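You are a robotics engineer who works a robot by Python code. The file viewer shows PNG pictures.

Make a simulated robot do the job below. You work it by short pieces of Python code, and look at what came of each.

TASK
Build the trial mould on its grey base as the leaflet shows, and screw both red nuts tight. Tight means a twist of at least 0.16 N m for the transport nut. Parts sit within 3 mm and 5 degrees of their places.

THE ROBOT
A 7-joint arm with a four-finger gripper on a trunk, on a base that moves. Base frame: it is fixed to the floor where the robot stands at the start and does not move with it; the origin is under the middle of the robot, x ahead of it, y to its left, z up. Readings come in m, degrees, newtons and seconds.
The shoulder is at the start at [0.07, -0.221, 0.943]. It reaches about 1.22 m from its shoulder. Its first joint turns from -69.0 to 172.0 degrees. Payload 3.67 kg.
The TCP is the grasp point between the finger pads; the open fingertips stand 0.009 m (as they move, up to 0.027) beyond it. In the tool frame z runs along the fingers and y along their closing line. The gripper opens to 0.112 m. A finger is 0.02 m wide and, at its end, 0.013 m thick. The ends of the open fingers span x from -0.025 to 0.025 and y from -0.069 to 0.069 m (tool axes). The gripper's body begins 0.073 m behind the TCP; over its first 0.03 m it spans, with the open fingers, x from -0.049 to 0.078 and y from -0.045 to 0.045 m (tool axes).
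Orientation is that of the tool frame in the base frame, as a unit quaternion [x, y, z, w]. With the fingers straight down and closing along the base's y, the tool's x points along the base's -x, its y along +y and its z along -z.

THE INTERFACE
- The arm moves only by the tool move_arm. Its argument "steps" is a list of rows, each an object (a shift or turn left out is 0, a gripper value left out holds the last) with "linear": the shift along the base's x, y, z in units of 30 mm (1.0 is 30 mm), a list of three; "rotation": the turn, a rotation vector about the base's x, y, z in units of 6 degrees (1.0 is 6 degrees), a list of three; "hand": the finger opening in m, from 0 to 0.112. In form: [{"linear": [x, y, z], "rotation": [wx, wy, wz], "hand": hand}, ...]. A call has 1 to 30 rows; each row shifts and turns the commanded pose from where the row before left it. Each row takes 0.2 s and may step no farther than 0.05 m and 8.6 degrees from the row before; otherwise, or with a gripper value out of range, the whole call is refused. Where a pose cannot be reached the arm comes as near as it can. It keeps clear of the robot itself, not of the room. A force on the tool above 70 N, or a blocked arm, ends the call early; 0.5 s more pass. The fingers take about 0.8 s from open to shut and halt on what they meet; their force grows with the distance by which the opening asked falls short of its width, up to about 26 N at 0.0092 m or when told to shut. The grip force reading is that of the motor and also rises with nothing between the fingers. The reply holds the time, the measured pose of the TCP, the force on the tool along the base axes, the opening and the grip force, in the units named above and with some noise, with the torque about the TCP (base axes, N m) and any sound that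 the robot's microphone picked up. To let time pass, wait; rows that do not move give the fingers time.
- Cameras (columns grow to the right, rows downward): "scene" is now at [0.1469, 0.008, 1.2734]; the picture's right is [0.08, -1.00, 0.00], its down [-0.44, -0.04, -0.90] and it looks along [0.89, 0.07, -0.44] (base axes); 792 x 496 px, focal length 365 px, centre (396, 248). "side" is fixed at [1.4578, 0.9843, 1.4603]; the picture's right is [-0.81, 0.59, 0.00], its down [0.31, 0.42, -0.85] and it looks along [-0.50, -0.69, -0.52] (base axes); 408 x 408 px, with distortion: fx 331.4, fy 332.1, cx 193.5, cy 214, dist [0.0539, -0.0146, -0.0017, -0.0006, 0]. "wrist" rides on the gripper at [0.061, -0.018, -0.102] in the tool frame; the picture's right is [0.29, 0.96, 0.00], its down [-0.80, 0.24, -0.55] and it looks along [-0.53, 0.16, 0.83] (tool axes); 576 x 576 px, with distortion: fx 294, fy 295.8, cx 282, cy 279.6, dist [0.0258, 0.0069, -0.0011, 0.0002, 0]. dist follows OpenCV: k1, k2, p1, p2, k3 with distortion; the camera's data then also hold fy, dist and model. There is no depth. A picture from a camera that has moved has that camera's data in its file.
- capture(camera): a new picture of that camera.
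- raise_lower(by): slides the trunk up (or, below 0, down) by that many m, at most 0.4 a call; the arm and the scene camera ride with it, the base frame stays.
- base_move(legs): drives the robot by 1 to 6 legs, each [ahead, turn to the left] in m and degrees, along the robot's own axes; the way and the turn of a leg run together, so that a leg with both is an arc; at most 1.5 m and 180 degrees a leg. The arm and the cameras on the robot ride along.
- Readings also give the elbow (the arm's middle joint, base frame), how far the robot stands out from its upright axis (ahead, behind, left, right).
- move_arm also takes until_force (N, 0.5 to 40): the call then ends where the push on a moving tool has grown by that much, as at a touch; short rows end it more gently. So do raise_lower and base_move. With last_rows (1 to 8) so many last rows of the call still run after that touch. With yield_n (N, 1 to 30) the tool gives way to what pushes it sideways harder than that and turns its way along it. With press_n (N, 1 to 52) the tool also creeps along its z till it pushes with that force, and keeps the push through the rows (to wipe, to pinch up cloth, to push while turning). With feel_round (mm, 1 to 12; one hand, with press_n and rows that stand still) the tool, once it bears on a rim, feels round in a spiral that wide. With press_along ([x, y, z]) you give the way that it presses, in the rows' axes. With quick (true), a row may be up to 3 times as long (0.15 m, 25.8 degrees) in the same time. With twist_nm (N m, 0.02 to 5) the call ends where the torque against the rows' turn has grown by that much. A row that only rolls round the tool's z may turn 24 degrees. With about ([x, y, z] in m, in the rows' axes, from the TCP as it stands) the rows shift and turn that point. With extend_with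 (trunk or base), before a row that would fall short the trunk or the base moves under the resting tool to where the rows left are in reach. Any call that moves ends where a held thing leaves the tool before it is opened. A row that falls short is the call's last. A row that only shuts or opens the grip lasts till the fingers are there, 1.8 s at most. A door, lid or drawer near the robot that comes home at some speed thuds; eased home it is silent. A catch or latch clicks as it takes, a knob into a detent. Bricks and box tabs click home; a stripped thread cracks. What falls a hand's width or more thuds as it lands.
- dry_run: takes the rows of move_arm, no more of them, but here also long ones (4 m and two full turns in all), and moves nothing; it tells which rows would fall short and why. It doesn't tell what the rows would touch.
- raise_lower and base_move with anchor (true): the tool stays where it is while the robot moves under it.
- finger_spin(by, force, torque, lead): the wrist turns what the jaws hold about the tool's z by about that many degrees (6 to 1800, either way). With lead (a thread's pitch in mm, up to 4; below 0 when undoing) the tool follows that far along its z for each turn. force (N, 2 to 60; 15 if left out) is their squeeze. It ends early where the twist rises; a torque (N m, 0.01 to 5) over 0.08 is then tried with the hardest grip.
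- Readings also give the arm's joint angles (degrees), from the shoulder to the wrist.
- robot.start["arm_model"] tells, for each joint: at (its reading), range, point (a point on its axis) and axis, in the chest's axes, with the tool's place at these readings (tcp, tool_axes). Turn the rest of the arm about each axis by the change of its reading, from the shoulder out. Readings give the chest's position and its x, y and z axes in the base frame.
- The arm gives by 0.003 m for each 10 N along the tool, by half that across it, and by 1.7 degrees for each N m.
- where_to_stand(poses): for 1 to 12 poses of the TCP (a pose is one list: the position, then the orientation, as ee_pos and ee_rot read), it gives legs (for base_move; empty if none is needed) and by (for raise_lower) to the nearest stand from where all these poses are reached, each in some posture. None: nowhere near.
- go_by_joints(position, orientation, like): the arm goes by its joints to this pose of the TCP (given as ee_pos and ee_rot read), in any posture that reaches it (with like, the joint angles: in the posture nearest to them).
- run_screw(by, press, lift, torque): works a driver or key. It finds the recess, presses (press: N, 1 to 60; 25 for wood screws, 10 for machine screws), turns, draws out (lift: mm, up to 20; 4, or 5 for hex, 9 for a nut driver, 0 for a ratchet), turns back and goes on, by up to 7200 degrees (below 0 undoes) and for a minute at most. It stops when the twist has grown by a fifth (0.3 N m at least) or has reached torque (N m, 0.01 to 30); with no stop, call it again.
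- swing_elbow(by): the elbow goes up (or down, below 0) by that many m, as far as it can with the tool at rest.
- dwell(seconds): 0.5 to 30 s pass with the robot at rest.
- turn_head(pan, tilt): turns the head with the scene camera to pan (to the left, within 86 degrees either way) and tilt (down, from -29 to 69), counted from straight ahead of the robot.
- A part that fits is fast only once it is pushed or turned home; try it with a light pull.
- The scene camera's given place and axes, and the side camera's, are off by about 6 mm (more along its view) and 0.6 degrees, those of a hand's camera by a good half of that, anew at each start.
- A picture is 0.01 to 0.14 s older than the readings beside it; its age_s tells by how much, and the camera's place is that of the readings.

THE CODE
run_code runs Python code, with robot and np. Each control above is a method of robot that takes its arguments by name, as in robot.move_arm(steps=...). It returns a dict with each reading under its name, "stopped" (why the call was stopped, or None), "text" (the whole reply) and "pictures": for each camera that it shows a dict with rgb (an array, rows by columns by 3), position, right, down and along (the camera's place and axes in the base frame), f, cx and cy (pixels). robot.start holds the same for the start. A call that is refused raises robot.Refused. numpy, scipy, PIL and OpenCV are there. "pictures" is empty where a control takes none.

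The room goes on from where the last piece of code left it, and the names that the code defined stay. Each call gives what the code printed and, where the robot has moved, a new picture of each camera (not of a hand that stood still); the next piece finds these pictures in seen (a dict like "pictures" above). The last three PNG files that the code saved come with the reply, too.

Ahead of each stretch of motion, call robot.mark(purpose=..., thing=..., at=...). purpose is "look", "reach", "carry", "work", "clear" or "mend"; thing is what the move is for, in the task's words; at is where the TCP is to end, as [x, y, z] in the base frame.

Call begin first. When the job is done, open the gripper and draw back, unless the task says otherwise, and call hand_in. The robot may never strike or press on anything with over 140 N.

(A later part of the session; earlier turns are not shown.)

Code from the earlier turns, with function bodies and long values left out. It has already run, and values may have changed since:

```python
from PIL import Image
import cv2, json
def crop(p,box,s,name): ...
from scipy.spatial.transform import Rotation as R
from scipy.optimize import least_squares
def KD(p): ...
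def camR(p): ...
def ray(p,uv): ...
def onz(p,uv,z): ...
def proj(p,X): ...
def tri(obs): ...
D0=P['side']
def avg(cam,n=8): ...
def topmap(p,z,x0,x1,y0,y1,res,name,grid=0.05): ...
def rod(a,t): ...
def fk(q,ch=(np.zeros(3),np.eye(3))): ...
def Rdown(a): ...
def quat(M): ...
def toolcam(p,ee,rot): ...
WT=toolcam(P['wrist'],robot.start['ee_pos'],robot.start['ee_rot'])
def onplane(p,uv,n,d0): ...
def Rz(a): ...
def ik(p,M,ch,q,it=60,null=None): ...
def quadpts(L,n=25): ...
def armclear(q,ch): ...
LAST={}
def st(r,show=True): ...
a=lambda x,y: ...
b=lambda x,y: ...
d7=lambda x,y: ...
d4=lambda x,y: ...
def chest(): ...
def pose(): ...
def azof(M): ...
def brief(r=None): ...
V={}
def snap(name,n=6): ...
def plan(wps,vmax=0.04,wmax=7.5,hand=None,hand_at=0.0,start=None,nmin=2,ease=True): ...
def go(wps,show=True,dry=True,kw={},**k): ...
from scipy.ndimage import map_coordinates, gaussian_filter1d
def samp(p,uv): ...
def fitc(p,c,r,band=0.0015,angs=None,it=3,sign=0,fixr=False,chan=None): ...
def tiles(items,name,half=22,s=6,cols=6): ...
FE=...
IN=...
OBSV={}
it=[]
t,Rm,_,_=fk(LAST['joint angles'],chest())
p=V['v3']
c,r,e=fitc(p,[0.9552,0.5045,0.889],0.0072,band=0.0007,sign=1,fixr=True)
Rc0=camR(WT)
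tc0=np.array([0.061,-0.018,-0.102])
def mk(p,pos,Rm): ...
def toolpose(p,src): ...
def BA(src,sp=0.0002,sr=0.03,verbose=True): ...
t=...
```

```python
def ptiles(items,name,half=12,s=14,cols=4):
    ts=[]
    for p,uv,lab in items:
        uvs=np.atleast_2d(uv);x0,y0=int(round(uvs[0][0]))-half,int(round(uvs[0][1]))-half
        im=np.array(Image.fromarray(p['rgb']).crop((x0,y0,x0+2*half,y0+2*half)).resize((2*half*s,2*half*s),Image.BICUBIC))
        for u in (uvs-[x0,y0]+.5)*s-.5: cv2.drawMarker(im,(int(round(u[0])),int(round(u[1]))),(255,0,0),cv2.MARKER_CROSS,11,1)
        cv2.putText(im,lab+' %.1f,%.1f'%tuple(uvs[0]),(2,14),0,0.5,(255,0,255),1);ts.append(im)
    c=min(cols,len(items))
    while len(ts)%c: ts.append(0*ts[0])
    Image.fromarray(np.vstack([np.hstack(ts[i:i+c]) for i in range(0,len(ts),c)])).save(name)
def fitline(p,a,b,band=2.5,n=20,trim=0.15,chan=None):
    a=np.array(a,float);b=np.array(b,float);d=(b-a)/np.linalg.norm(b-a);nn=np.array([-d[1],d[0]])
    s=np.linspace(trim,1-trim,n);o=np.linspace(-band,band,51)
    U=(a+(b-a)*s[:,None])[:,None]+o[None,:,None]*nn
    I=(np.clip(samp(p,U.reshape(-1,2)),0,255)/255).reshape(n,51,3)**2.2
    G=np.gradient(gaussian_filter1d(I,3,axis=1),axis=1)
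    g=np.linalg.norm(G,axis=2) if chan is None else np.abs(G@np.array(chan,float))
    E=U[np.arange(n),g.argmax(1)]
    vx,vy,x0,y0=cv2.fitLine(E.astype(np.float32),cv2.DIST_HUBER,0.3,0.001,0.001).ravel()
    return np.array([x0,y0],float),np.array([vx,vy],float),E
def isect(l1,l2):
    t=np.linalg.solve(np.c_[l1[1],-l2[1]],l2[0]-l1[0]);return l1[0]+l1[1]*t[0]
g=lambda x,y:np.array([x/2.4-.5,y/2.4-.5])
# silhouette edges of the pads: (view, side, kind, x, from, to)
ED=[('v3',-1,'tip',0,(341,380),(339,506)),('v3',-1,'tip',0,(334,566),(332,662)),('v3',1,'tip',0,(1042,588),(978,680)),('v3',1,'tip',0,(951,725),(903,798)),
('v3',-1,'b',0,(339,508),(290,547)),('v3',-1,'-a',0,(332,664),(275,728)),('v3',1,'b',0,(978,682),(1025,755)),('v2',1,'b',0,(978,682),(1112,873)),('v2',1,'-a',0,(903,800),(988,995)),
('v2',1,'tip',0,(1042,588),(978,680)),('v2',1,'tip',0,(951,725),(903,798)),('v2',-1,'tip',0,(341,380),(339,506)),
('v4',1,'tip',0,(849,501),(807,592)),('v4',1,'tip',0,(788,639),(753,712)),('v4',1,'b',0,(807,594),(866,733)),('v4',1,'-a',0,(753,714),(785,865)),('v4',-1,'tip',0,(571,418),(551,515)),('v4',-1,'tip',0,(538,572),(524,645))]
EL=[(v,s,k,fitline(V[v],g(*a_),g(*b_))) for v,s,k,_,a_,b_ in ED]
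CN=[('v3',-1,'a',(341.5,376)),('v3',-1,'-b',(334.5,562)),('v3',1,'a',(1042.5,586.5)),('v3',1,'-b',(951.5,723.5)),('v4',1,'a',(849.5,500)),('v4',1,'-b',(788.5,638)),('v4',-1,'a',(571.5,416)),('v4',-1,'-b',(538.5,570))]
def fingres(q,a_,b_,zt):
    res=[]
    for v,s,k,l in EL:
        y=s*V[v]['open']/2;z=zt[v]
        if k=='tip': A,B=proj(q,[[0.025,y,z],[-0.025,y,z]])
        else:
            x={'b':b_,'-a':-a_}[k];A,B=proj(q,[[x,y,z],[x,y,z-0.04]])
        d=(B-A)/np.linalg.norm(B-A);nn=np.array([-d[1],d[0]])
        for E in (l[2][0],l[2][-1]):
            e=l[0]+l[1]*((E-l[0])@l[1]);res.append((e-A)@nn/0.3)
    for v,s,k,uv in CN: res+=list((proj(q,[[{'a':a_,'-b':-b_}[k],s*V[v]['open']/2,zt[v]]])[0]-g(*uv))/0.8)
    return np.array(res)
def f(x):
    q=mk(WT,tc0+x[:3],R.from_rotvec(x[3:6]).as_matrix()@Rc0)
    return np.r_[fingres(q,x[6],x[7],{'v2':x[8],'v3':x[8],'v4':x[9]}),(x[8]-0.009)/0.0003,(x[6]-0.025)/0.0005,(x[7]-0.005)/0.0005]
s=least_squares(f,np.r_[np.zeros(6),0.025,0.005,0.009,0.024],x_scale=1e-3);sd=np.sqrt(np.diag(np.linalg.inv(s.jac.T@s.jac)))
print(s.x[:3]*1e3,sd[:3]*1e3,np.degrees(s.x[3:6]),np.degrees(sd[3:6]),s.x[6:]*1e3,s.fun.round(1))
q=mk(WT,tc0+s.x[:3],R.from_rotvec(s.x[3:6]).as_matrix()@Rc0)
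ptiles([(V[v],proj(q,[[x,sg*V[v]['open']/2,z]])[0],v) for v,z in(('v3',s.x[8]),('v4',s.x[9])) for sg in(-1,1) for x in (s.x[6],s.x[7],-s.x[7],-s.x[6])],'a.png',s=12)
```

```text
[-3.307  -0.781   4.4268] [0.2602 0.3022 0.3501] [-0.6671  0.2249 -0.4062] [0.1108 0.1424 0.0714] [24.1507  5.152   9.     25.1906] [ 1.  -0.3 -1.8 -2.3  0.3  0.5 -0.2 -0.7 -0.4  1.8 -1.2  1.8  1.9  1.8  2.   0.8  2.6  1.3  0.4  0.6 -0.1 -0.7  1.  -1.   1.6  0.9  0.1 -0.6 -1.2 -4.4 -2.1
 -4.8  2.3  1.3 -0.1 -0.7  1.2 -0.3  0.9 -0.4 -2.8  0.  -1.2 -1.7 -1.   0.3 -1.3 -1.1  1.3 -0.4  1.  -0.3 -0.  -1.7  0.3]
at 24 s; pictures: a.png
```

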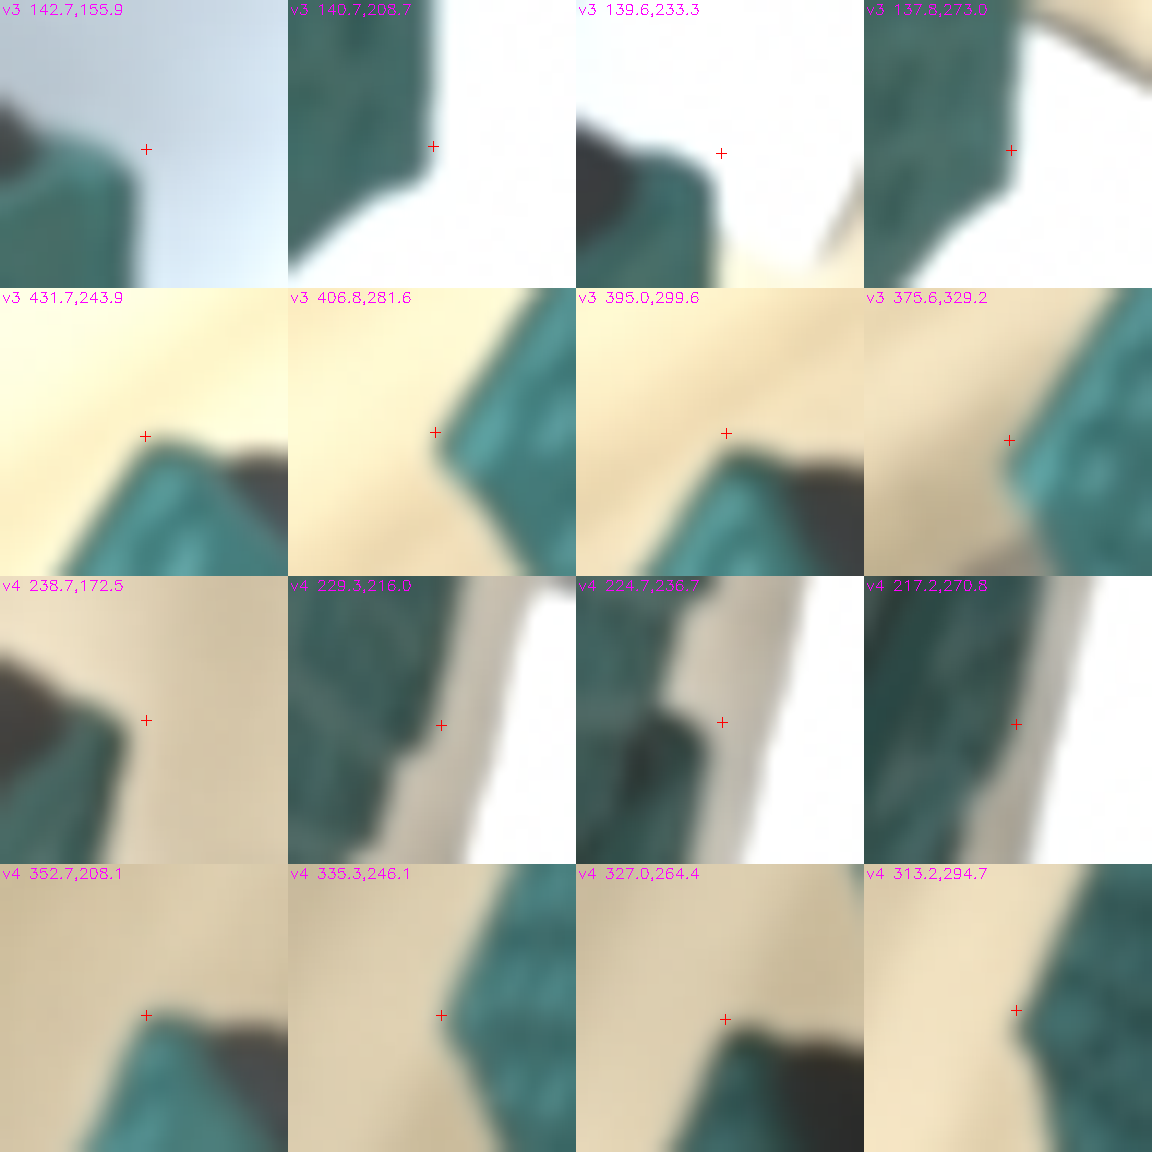

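```python
FC={'v3':np.array([(141.9,157.5),(140.7,211.1),(138.9,234.9),(138.1,276.3),(431.95,244.5),(406.4,282.9),(395.0,300.8),(374.4,331.7)]),
'v4':np.array([(237.45,172.9),(227.8,218.25),(223.6,237.4),(216.1,274.6),(352.7,207.9),(335.2,246.7),(327.2,265.3),(312.7,296.6)])}
OBSV.pop(('v1','wBig'),None)
def BA2(src,sp=0.0002,sr=0.03,verbose=True):
    ks=sorted({k for v,k in OBSV});vs=sorted({v for v,k in OBSV})
    X0=np.array([[onz(V[v],uv,FE[k][0]) for (v,kk),uv in OBSV.items() if kk==k][-1] for k in ks]);n=6*len(vs)
    def un(x): return x[:3],x[3:6],x[11:11+n].reshape(-1,6),X0+x[11+n:].reshape(-1,3)
    def f(x):
        dt,dr,dv,X=un(x);res=[];Rc=R.from_rotvec(dr).as_matrix()@Rc0
        q=mk(WT,tc0+dt,Rc);a_=0.0245+x[6];b_=0.005+x[7]
        for v,z in(('v3',0.009+x[8]),('v4',0.025+x[9])):
            res+=list(((proj(q,[[xx,sg*(V[v]['open']/2+x[10]),z] for sg in(-1,1) for xx in(a_,b_,-b_,-a_)])-FC[v])/0.4).ravel())
        for i,v in enumerate(vs):
            t,M=toolpose(V[v],src);t=t+dv[i,:3];M=R.from_rotvec(dv[i,3:]).as_matrix()@M
            q=mk(V[v],t+M@(tc0+dt),M@Rc)
            kk=[k for k in ks if (v,k) in OBSV]
            res+=list(((proj(q,X[[ks.index(k) for k in kk]])-[OBSV[v,k] for k in kk])/0.15).ravel())
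        return np.r_[res,dt/0.004,dr/0.008,x[8]/0.0005,x[10]/0.001,dv[:,:3].ravel()/sp,dv[:,3:].ravel()/np.radians(sr),(X-X0)[:,2]/0.02]
    s=least_squares(f,np.zeros(11+n+3*len(ks)),x_scale=1e-3)
    dt,dr,dv,X=un(s.x);sd=np.sqrt(np.diag(np.linalg.inv(s.jac.T@s.jac)))
    print(src,'cost %.1f fing %.1f'%(2*s.cost,(s.fun[:32]**2).sum()),'n',2*len(OBSV)-3*len(ks),'dt',dt*1e3,sd[:3]*1e3,'dr',np.degrees(dr),'fing',s.x[6:11]*1e3)
    if verbose:
        print(vs);print(np.c_[dv[:,:3]*1e3,np.degrees(dv[:,3:])].round(2));print({k:x.round(4).tolist() for k,x in zip(ks,X)})
    return dt,dr,dict(zip(ks,X)),dict(zip(vs,dv))
for src in('cam','ee'):
    BA2(src,0.00002,0.003,False);BA2(src,0.0004,0.08)
```

```text
cam cost 151.3 fing 86.4 n 26 dt [-1.9043  1.3682  3.8967] [0.1709 0.1216 0.5538] dr [ 0.1881  0.0295 -0.1727] fing [ 0.3875  0.0505 -0.334  -0.0833  0.1551]
cam cost 53.9 fing 39.6 n 26 dt [-1.4539  0.8306  3.7345] [0.2473 0.2643 0.5798] dr [-0.1047 -0.0201  0.0198] fing [ 0.5342  0.0808 -0.1171  0.2938  0.3931]
['v1', 'v2', 'v3', 'v4']
[[-0.03 -0.28  0.01 -0.07 -0.    0.04]
 [ 0.22  0.49 -0.02  0.04 -0.03  0.03]
 [ 0.24  0.17  0.01  0.03 -0.   -0.03]
 [-0.42 -0.38  0.04 -0.02  0.03  0.03]]
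{'cu1': [1.1292, 0.5033, 0.8898], 'holeL': [0.9643, 0.558, 0.8826], 'holeM': [0.9601, 0.5303, 0.8829], 'holeR': [0.9559, 0.5026, 0.8832], 'nut1': [1.0738, 0.5318, 0.8755], 'nut2': [1.1255, 0.424, 0.8762], 'wI1': [1.2667, 0.4528, 0.8801], 'wI2': [1.2516, 0.3991, 0.8799], 'wMid': [1.259, 0.426, 0.8803], 'wSm': [1.2425, 0.3666, 0.88]}
ee cost 109.8 fing 47.8 n 26 dt [-0.7615  1.8531  3.6601] [0.1746 0.1222 0.5545] dr [ 0.2439 -0.2588  0.282 ] fing [ 0.6402  0.1042 -0.0665  0.2962  0.4561]
ee cost 57.0 fing 42.8 n 26 dt [-1.1869  1.6593  3.5744] [0.2489 0.2642 0.5803] dr [ 0.1914 -0.0863  0.1849] fing [ 0.5866  0.092  -0.1043  0.3055  0.4212]
['v1', 'v2', 'v3', 'v4']
[[ 0.05 -0.15  0.24 -0.07 -0.05  0.07]
 [ 0.15 -0.16 -0.1  -0.    0.04  0.02]
 [-0.19  0.17 -0.12  0.01 -0.02 -0.12]
 [-0.    0.14  0.01  0.01 -0.   -0.  ]]
{'cu1': [1.1292, 0.5015, 0.8883], 'holeL': [0.9636, 0.5567, 0.8824], 'holeM': [0.9594, 0.529, 0.8828], 'holeR': [0.9552, 0.5014, 0.8832], 'nut1': [1.0735, 0.5302, 0.8742], 'nut2': [1.125, 0.4221, 0.8754], 'wI1': [1.2662, 0.4508, 0.879], 'wI2': [1.251, 0.3973, 0.8791], 'wMid': [1.2585, 0.4241, 0.8793], 'wSm': [1.242, 0.3647, 0.879]}
at 24 s; pictures: none, as the robot has not moved
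```

```python
dt,dr,XW,DV=BA2('ee',0.0004,0.08,False)
TC=tc0+dt;RC=R.from_rotvec(dr).as_matrix()@Rc0
def cal(v):
    p=V[v];t,M=toolpose(p,'ee')
    if v in DV: t=t+DV[v][:3];M=R.from_rotvec(DV[v][3:]).as_matrix()@M
    q=mk(p,t+M@TC,M@RC);q['t']=t;q['M']=M;return q
def tcam(v): return mk(V[v],TC,RC)
c1,c2,c3,c4=[cal(v) for v in('v1','v2','v3','v4')]
print('rack corner',tri([(c4,g(571,491)),(c3,g(595,822)),(c2,g(463,848))]),tri([(c4,g(701,532)),(c3,g(668,863)),(c2,g(494,900))]))
h=lambda x,y:np.array([185+x/6-.5,190+y/6-.5])
ZR=tri([(c4,g(701,532)),(c3,g(668,863)),(c2,g(494,900))])[0][2]
it=[];RK={}
for k,uv,r in[('A',h(428,328),0.0075),('K',h(353,580),0.0065),('B',h(288,792),0.0075),('S',h(228,990),0.0075)]:
    c,r,e=fitc(c4,onz(c4,uv,ZR),r,band=0.0012,angs=np.arange(-25,185,5),sign=1);print(k,c,r,e);it.append((c4,[(c,r)],k));RK[k]=c
def heightat(p,uv,xy):
    o,d=ray(p,uv);s=((np.array(xy[:2])-o[:2])@d[:2])/(d[:2]@d[:2]);return o+d*s
for k,uvs in{'A':[h(420,378),h(404,490)],'K':[h(342,629)],'B':[h(276,855),h(251,983)],'S':[h(187,1185)]}.items():
    for uv in uvs: X=heightat(c4,uv,RK[k]);print(k,X,'mm/px',1e3*((X-c4['position'])@c4['along'])/294)
tiles(it,'a.png',s=8)
for k in RK: print(k,'side',proj(D0,RK[k]+[0.0095,0.002,0.007]))
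print(heightat(D0,d7(288,308),onz(D0,d7(293,380),0.877)),heightat(D0,d7(262,303),onz(D0,d7(261,326),0.877)),heightat(D0,d7(197,147),onz(D0,d7(204,222),0.877)))
crop(V['v3'],(185,325,295,410),11,'b.png')
```

```text
ee cost 57.0 fing 42.8 n 26 dt [-1.1869  1.6593  3.5744] [0.2489 0.2642 0.5803] dr [ 0.1914 -0.0863  0.1849] fing [ 0.5866  0.092  -0.1043  0.3055  0.4212]
rack corner (array([1.108 , 0.3644, 0.8716]), [0.0001, 0.0002, 0.0001]) (array([1.1468, 0.3555, 0.8721]), [0.0002, 0.0007, 0.0007])
A [1.1222 0.3353 0.8721] 0.007497910323334913 0.035316461970641505
K [1.1136 0.2956 0.8721] 0.006309392882159618 0.03258620124281963
B [1.105  0.2564 0.8721] 0.007586870449855486 0.06580224818639743
S [1.0957 0.2133 0.8721] 0.00771813633310301 0.07541018021401774
A [1.1221 0.3354 0.886 ] mm/px 0.7159932562751674
A [1.1223 0.3353 0.9111] mm/px 0.6448852560375139
K [1.1134 0.2957 0.8835] mm/px 0.7955047588851828
B [1.105  0.2564 0.8858] mm/px 0.8608415534764124
B [1.1051 0.2564 0.9097] mm/px 0.79304926781255
S [1.0955 0.2134 0.9093] mm/px 0.8726773538889419
A side [[150.636  258.8097]]
K side [[146.2962 250.4792]]
B side [[142.3337 242.7756]]
S side [[138.1851 234.8839]]
[1.1286 0.3363 0.9124] [1.121  0.2989 0.8885] [1.1058 0.2198 0.9158]
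at 24 s; pictures: a.png, b.png
```

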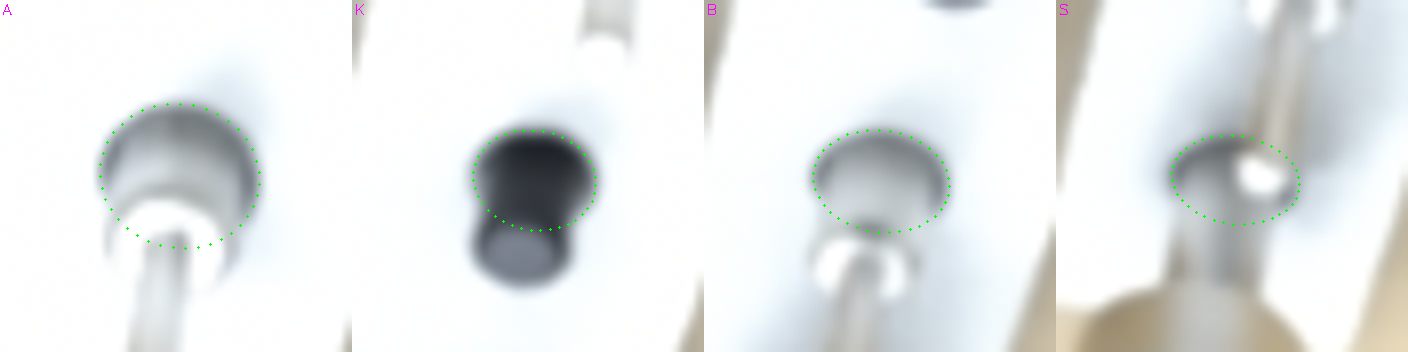

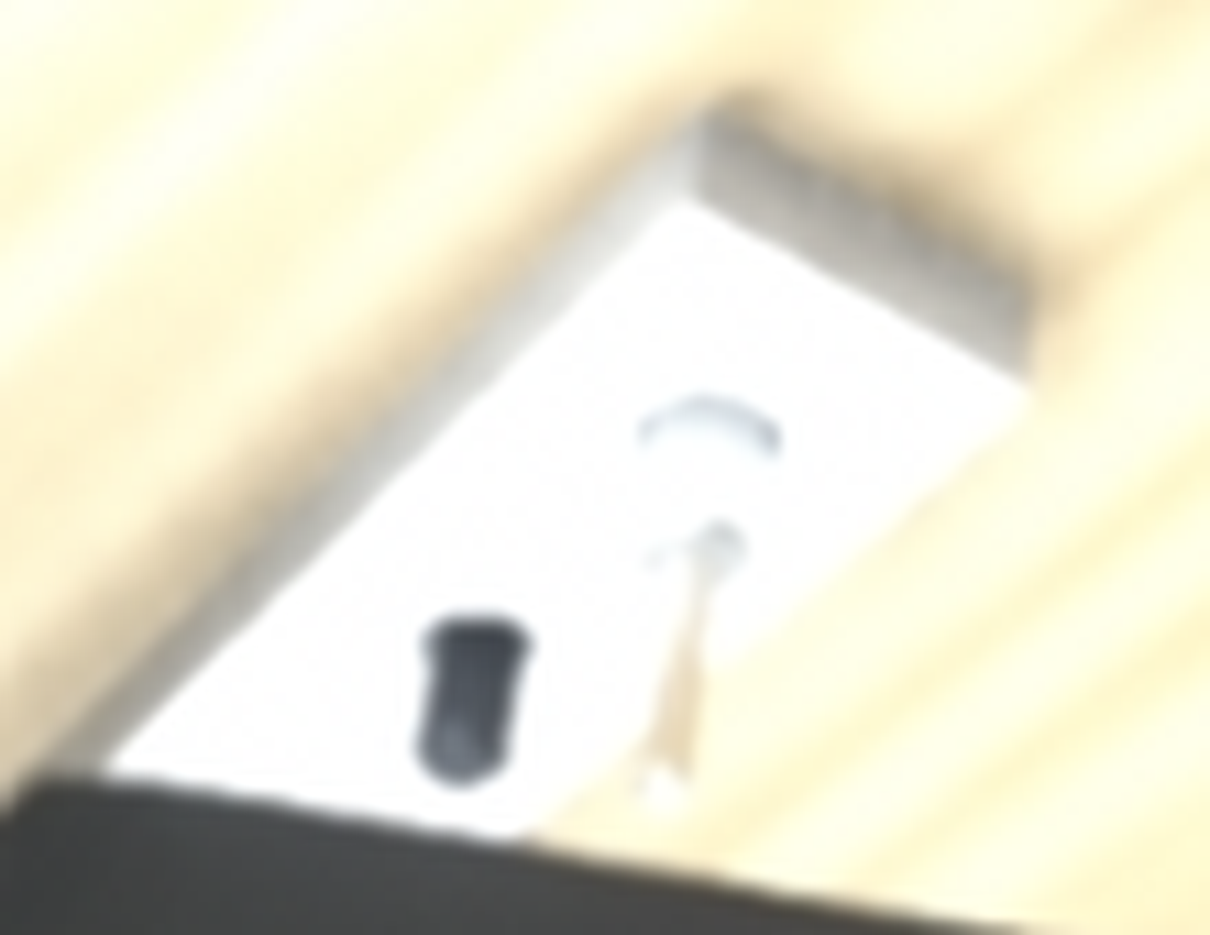

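```python
AZB=81.4
def ex(a): return np.array([np.cos(np.radians(a)),np.sin(np.radians(a)),0])
PX=0.017
tA=np.r_[RK['A'][:2],0.9155]-PX*ex(AZB)
robot.mark(purpose='reach',thing='first core pin',at=list(tA))
go([(tA+[0.001,0.006,0.028],AZB),(tA,AZB)],hand=0.02,vmax=0.025)
p=snap('v5');c5=cal('v5')
crop(p,(200,130,380,310),7,'a.png')
print(proj(c5,[RK['A'],np.r_[RK['A'][:2],0.886],np.r_[RK['A'][:2],0.910]]))
q=tcam('v4');print('knuckle',[onplane(q,g(*uv),(1,0,0),0.026) for uv in[(398,480),(318,487),(472,500),(395,456),(490,402),(440,465)]])
```

```text
t 25.7 p [1.1188 0.3188 0.9157] az 81.49 z [-0.0028  0.0002 -1.    ] F [-0.6, -0.6, 0.6] T [0.02, -0.03, 0.01] open 0.0204 gf 0.0 
   q [122.5, 2.6, 13.0, 112.7, 130.6, 16.3, -29.2] clr 0.134 chestz 1.3439 stopped: None {"joints allow a turn about the tool's z of": [230.0, -160.0]}
   err [-0.8947  0.2614  0.2   ]
[[292.2156 196.2975]
 [292.8875 206.3478]
 [294.3722 228.4937]]
knuckle [array([ 0.026 , -0.0388, -0.0216]), array([ 0.026 , -0.0444, -0.0286]), array([ 0.026 , -0.0308, -0.0213]), array([ 0.026 , -0.0412, -0.0152]), array([ 0.026 , -0.0372,  0.0162]), array([ 0.026 , -0.0364, -0.014 ])]
at 26 s; pictures: scene, wrist, side, a.png
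```

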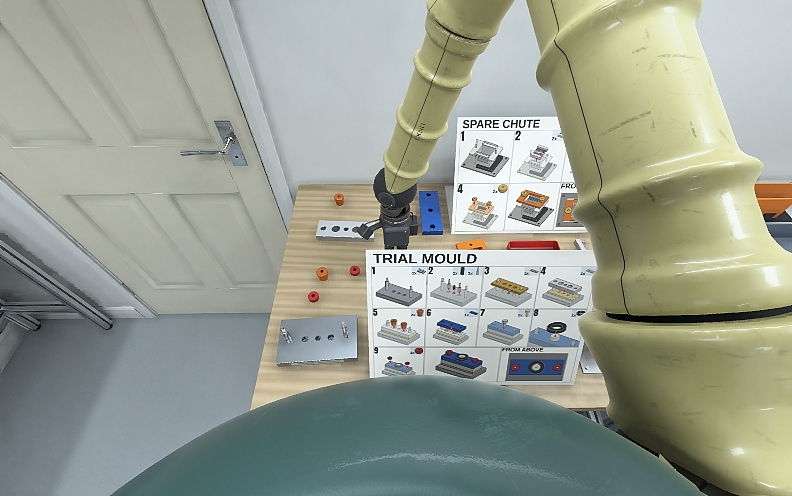

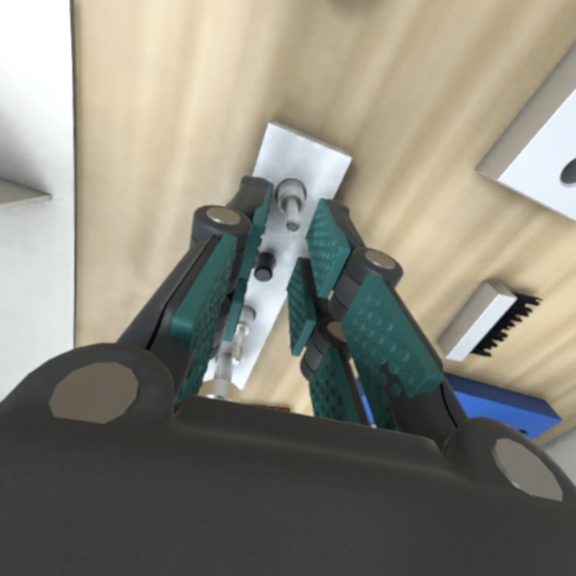

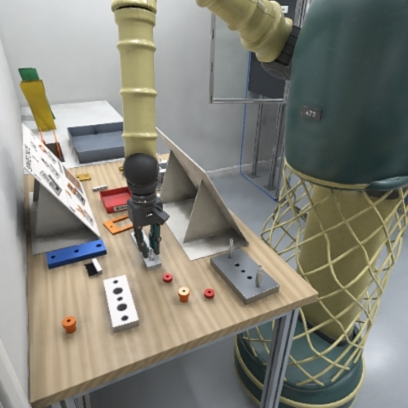

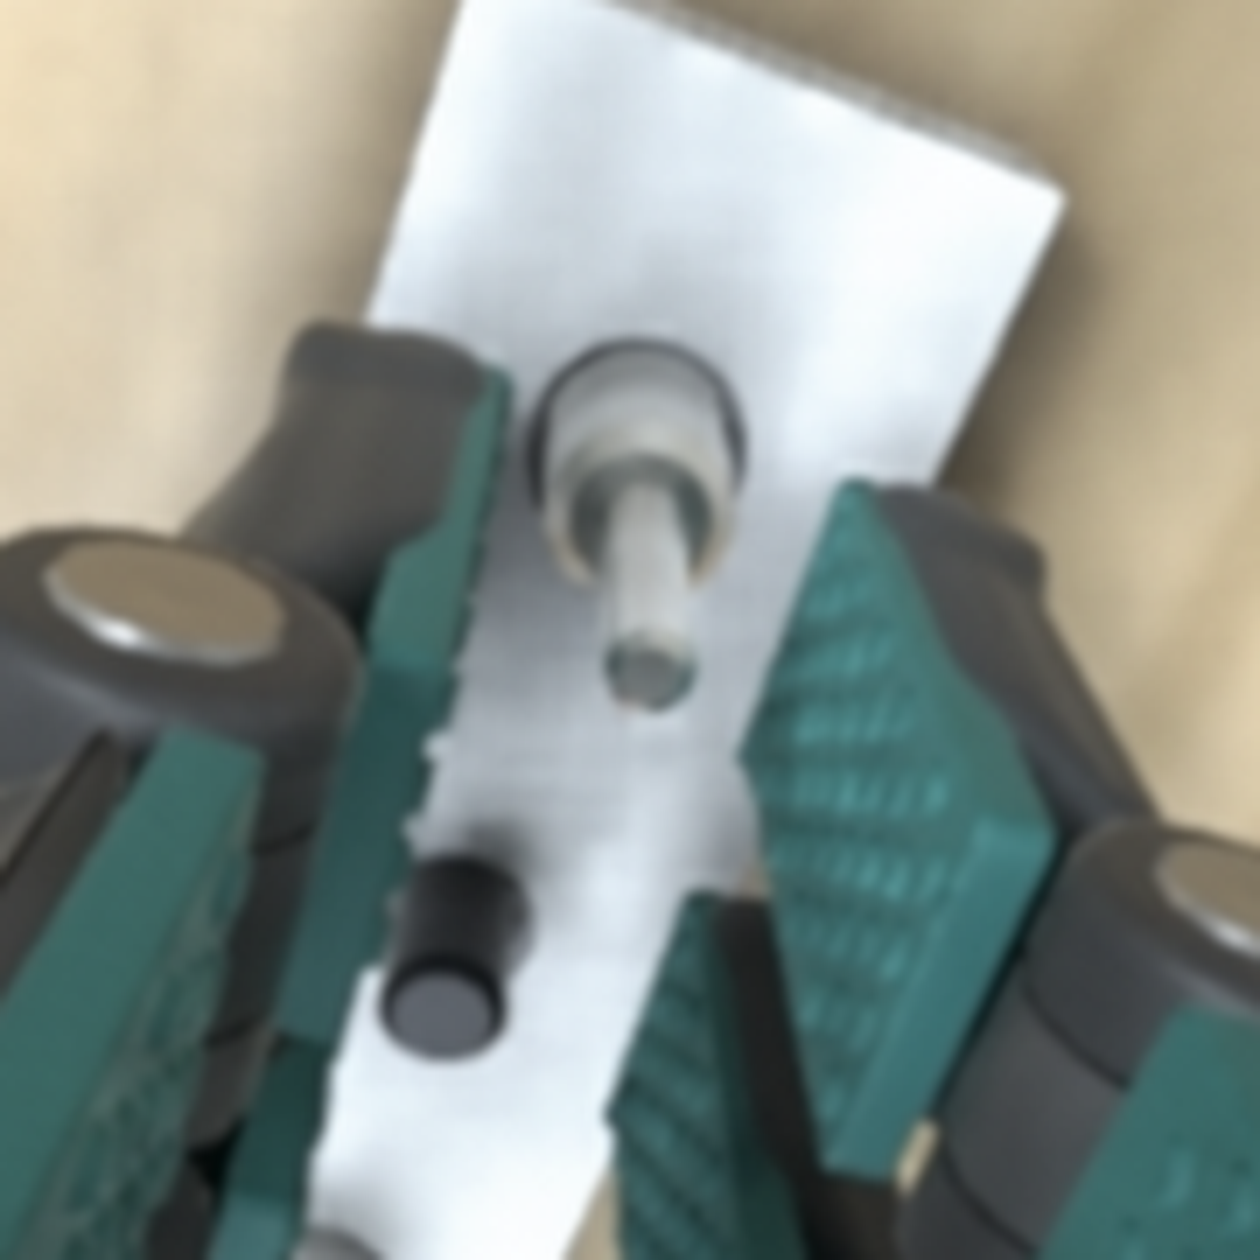

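```python
k7=lambda x,y:np.array([200+x/7-.5,130+y/7-.5])
def intool(c,X): return (np.array(X)-c['t'])@c['M']
cA,r,e=fitc(c5,onz(c5,k7(637,450),ZR),0.0075,band=0.0008,angs=np.arange(-25,185,5),sign=1);print(cA,r,e,intool(c5,cA))
print('corner',tri([(c4,g(701,532)),(c3,g(668,863)),(c5,k7(1066,195))]))
print('blacktop',tri([(c4,h(342,629)),(c5,k7(441,1018))]))
print('top',heightat(c5,k7(648,675),cA),'shoulder',heightat(c5,k7(640,515),cA))
q=tcam('v5');print([onplane(q,k7(*uv),(0,0,1),0.027) for uv in[(514,375),(843,477),(738,755),(688,893),(603,1115)]])
t,M=toolpose(V['v5'],'cam');t2,M2=toolpose(V['v5'],'ee');print((t-t2)*1e3,np.degrees(R.from_matrix(M@M2.T).as_rotvec()),fk(LAST['joint angles'],chest())[0])
# base hole depths
ptiles([(c,proj(c,[XW[k]-[0,0,d] for d in(0,0.01,0.02)]),k) for c in(c2,c3) for k in('holeL','holeM','holeR')],'a.png',half=22,s=9,cols=3)
```

```text
[1.1213 0.3363 0.8721] 0.007665895724503285 0.03125778176446704 [ 0.0177 -0.      0.0436]
corner (array([1.1465, 0.356 , 0.8717]), [0.0006, 0.0001, 0.0006])
blacktop (array([1.1127, 0.2921, 0.8785]), [0.0002, 0.0002])
top [1.1212 0.3363 0.9101] shoulder [1.1212 0.3363 0.8848]
[array([ 0.0249, -0.0104,  0.027 ]), array([0.0248, 0.0107, 0.027 ]), array([0.0053, 0.0106, 0.027 ]), array([-0.0056,  0.0107,  0.027 ]), array([-0.0253,  0.0106,  0.027 ])]
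[2.7475 1.4563 0.7977] [ 0.072  -0.0953 -0.007 ] [1.1191 0.319  0.9173]
at 26 s; pictures: a.png
```

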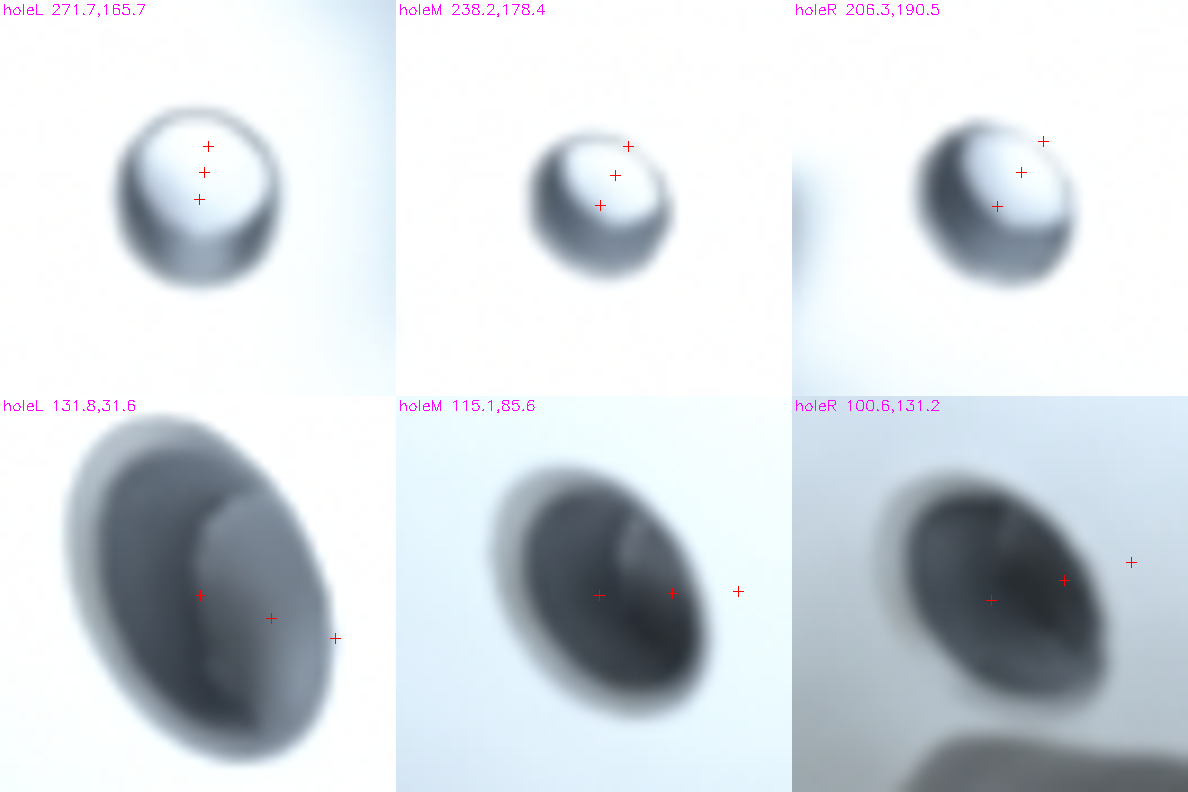

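```python
def grip(w,show=True):
    r=st(robot.move_arm(steps=[{'hand':float(w)}]),False)
    if show: brief()
    return r
grip(0.0)
p=snap('v6',3);crop(p,(200,130,380,310),5,'a.png')
tL=np.r_[XW['holeL'][:2],0.946]-0.0177*ex(AZB)
if 0.0008<LAST['opening']<0.007:
    robot.mark(purpose='carry',thing='first core pin',at=list(tL-[0,0,0.022]))
    p0=pose()[0]
    go([(p0+[0,0,0.022],AZB),(p0+[0,0.02,0.06],AZB),([1.105,0.44,0.995],AZB),([1.03,0.522,0.99],AZB),(tL+[0.008,-0.001,0.018],AZB),(tL,AZB)],vmax=0.035)
    p=snap('v7');crop(p,(200,100,380,280),7,'b.png')
```

```text
t 26.5 p [1.1189 0.3186 0.9155] az 81.49 z [-0.0028  0.0002 -1.    ] F [-0.8, -0.3, 0.0] T [0.0, 0.02, 0.0] open 0.0052 gf 23.4 
   q [122.5, 2.6, 13.0, 112.6, 130.6, 16.3, -29.2] clr 0.134 chestz 1.3439 stopped: None {'mean force': [0.13, 0.11, 0.3], "joints allow a turn about the tool's z of": [230.0, -160.0]}
t 30.9 p [0.9613 0.5396 0.9467] az 81.56 z [-0.0017 -0.0041 -1.    ] F [0.0, -1.6, 0.0] T [-0.03, 0.04, 0.0] open 0.0052 gf 23.8 
   q [119.9, -4.3, 39.3, 122.5, 95.3, 31.7, 27.0] clr 0.138 chestz 1.344 stopped: None {"joints allow a turn about the tool's z of": [140.0, -200.0]}
   err [0.3209 0.3567 0.7   ]
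at 31 s; pictures: scene, wrist, side, a.png, b.png
```

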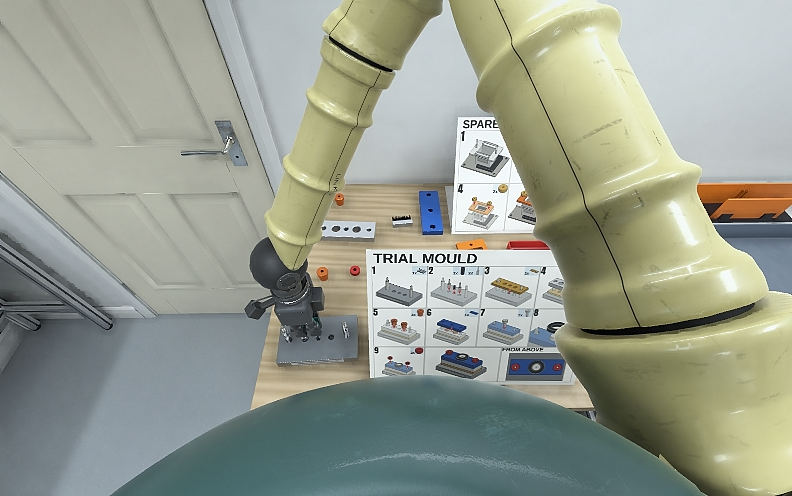

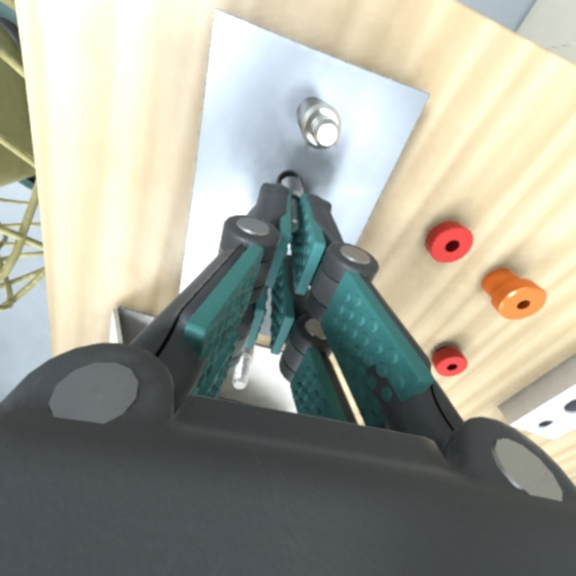

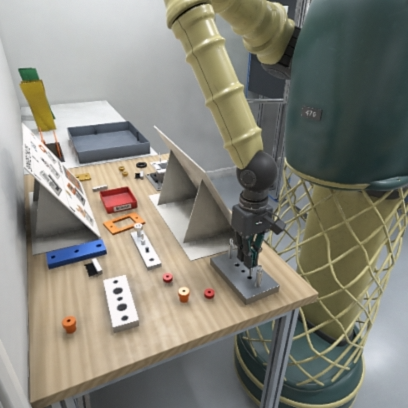

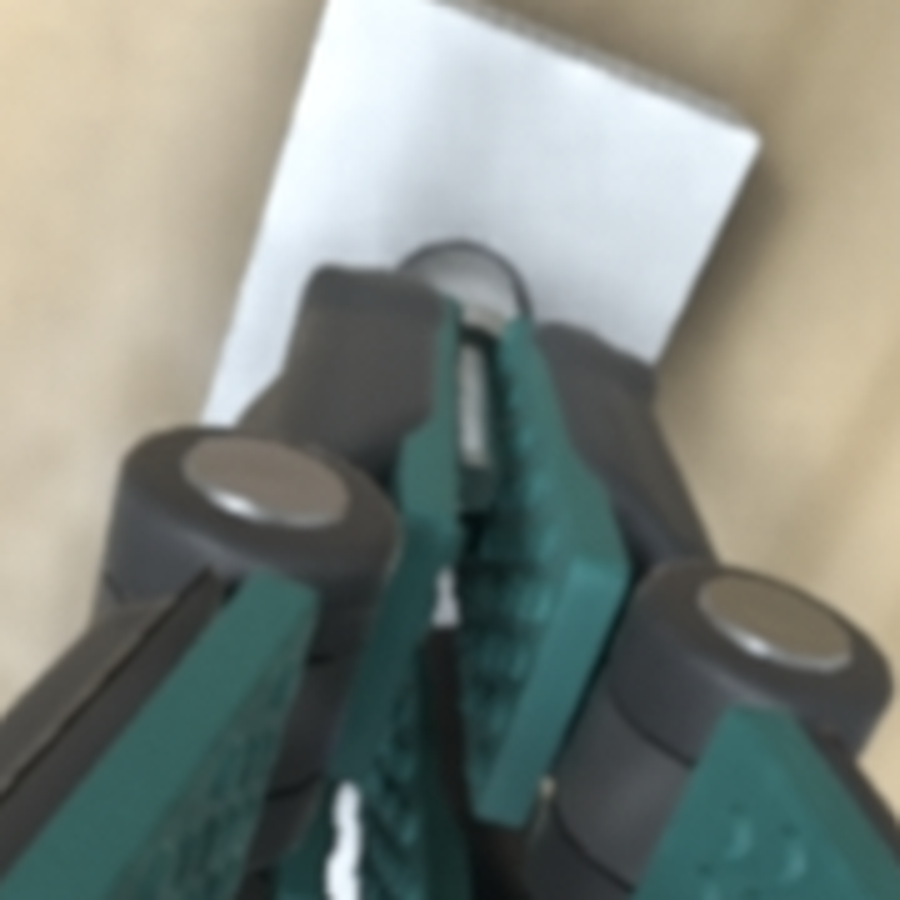

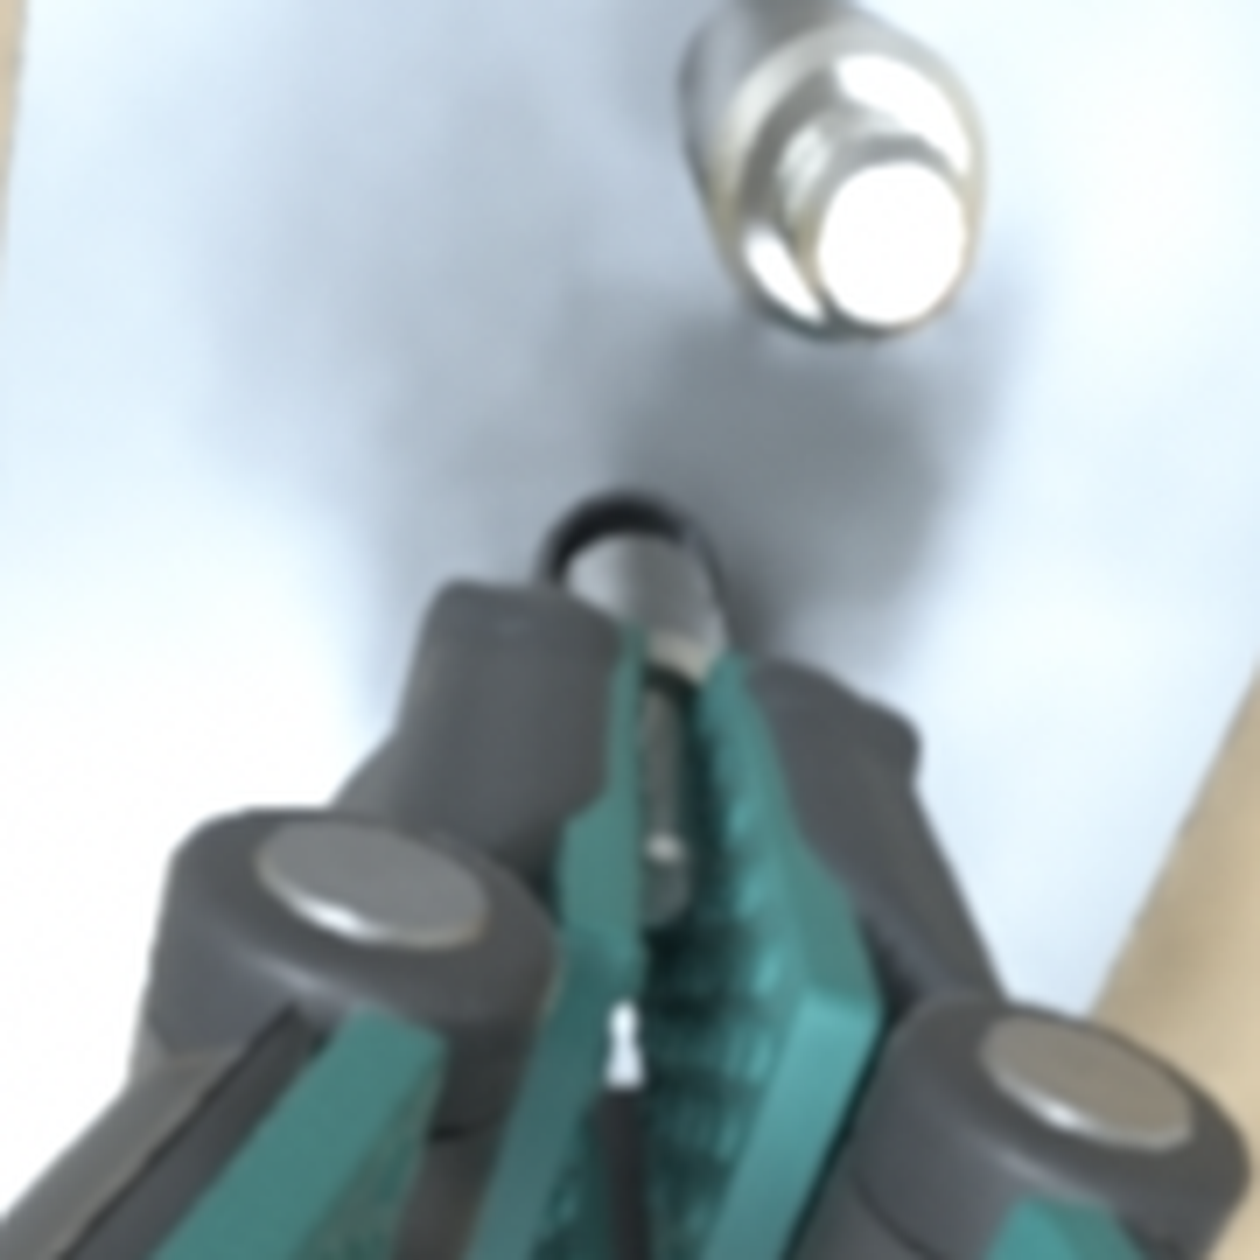

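```python
c7=cal('v7');k8=lambda x,y:np.array([200+x/7-.5,100+y/7-.5])
it=[]
cL,r,e=fitc(c7,onz(c7,k8(630,595),0.8827),0.0073,band=0.0008,angs=np.arange(20,170,5),sign=1,fixr=True);print(cL,r,e,intool(c7,cL));it.append((c7,[(cL,r)],'L'))
for zb in (0.891,0.895):
    cP,r,e=fitc(c7,onz(c7,k8(638,620),zb),0.006,band=0.0007,angs=np.arange(60,160,5),sign=-1,fixr=True);print('pin',cP,e,intool(c7,cP));it.append((c7,[(cP,r)],'pin'))
for k in('nut1','nut2','cu1'):
    c,r,e=fitc(c7,XW[k],FE[k][1],band=0.002,sign=1,it=4);print(k,(c-XW[k])*1e3,r,e);OBSV['v7',k]=proj(c7,c)[0];it.append((c7,[(c,r)],k))
OBSV['v7','holeL']=proj(c7,cL)[0]
tiles(it,'a.png',s=5)
print('thick top',tri([(c7,k8(892,243)),(c2,g(775,410)),(c1,g(661,484))]))
print('thin top',tri([(c7,(239.5,383.5)),(c1,g(414,461))]))
print('BL',tri([(c7,(430,93.5)),(c2,g(859,483)),(c1,g(692,531))]),'FL',tri([(c7,(215,9)),(c2,g(786,132)),(c1,g(713,360))]))
```

```text
[0.9635 0.5559 0.8827] 0.0073 0.08134011686978351 [ 0.0167 -0.0001  0.0639]
pin [0.9637 0.5563 0.891 ] 0.029699307175853104 [ 0.0172 -0.0001  0.0556]
pin [0.9635 0.5574 0.895 ] 0.02378139159509656 [ 0.0181 -0.0004  0.0516]
nut1 [-0.1794 -0.558   0.    ] 0.00402626360934306 0.027337024846193644
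nut2 [-0.5483  0.0087  0.    ] 0.0037085521796710688 0.0981115350447035
cu1 [-0.5152 -0.2508  0.    ] 0.003609829106696698 0.05365925043855797
thick top (array([0.9693, 0.5896, 0.9416]), [0.0004, 0.0005, 0.0002])
thin top (array([0.95  , 0.4676, 0.9462]), [0.0001, 0.0001])
BL (array([1.0143, 0.6043, 0.8973]), [0.0009, 0.0002, 0.0007]) FL (array([0.9228, 0.6198, 0.8818]), [0.0003, 0.0004, 0.0001])
at 31 s; pictures: a.png
```

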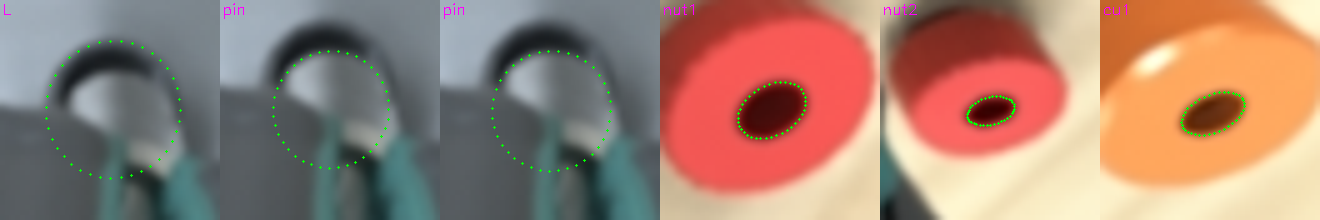

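```python
def rel(ds,hand=None,show=True,**kw):
    rows=[{'linear':[float(v)/0.03 for v in d]} for d in ds]
    if hand is not None: rows[0]['hand']=hand
    r=st(robot.move_arm(steps=rows,**kw),False)
    if show: brief()
    return r
r=rel([-0.0006*ex(AZB)+[0,0,-0.005]]+[[0,0,-0.004]]*3+[[0,0,-0.002]]*6,until_force=5)
print(r['text'])
p=snap('v8',3);crop(p,(200,100,380,280),6,'a.png')
```

```text
t 33.3 p [0.9606 0.5379 0.9224] az 81.56 z [-0.0017 -0.0041 -1.    ] F [-0.9, 0.3, 0.2] T [0.02, -0.01, -0.01] open 0.0052 gf 24.0 
   q [117.7, -5.6, 37.7, 121.4, 92.1, 30.4, 29.4] clr 0.125 chestz 1.3439 stopped: stopped in row 10: the force on the tool changed by as much as was asked; the commanded pose now lies on the row's line, as far along as the tool got {"joints allow a turn about the tool's z of": [140.0, -200.0], 'stopped in row 10': "the force on the tool changed by as much as was asked; the commanded pose now lies on the row's line, as far along as the tool got"}
time_s: 33.3
ee_pos: [0.9606, 0.5379, 0.9224]
ee_rot: [0.757, 0.653, -0.002, 0.001]
ft_force: [-0.9, 0.3, 0.2]
wrist_torque: [0.02, -0.01, -0.01]
opening: 0.0052
gripper_force: 24.0
joint angles: [117.7, -5.6, 37.7, 121.4, 92.1, 30.4, 29.4]
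elbow: [1.017, 0.3002, 1.5593]
joints allow a turn about the tool's z of: [140.0, -200.0]
trunk travel left (down, up): [-0.791, 0.049]
robot x, y, heading: [0.4768, 0.4573, -0.5]
stands out: [0.624, 0.28, 0.3, 0.3]
chest position: [0.4785, 0.4555, 1.3439]
chest axes: [[0.9999, -0.0145, 0.0], [0.0145, 0.9999, 0.0002], [0.0, -0.0002, 1.0]]
head pan, tilt: [-12.1, 51.9]
stopped in row 10: the force on the tool changed by as much as was asked; the commanded pose now lies on the row's line, as far along as the tool got
at 33 s; pictures: scene, wrist, side, a.png
```

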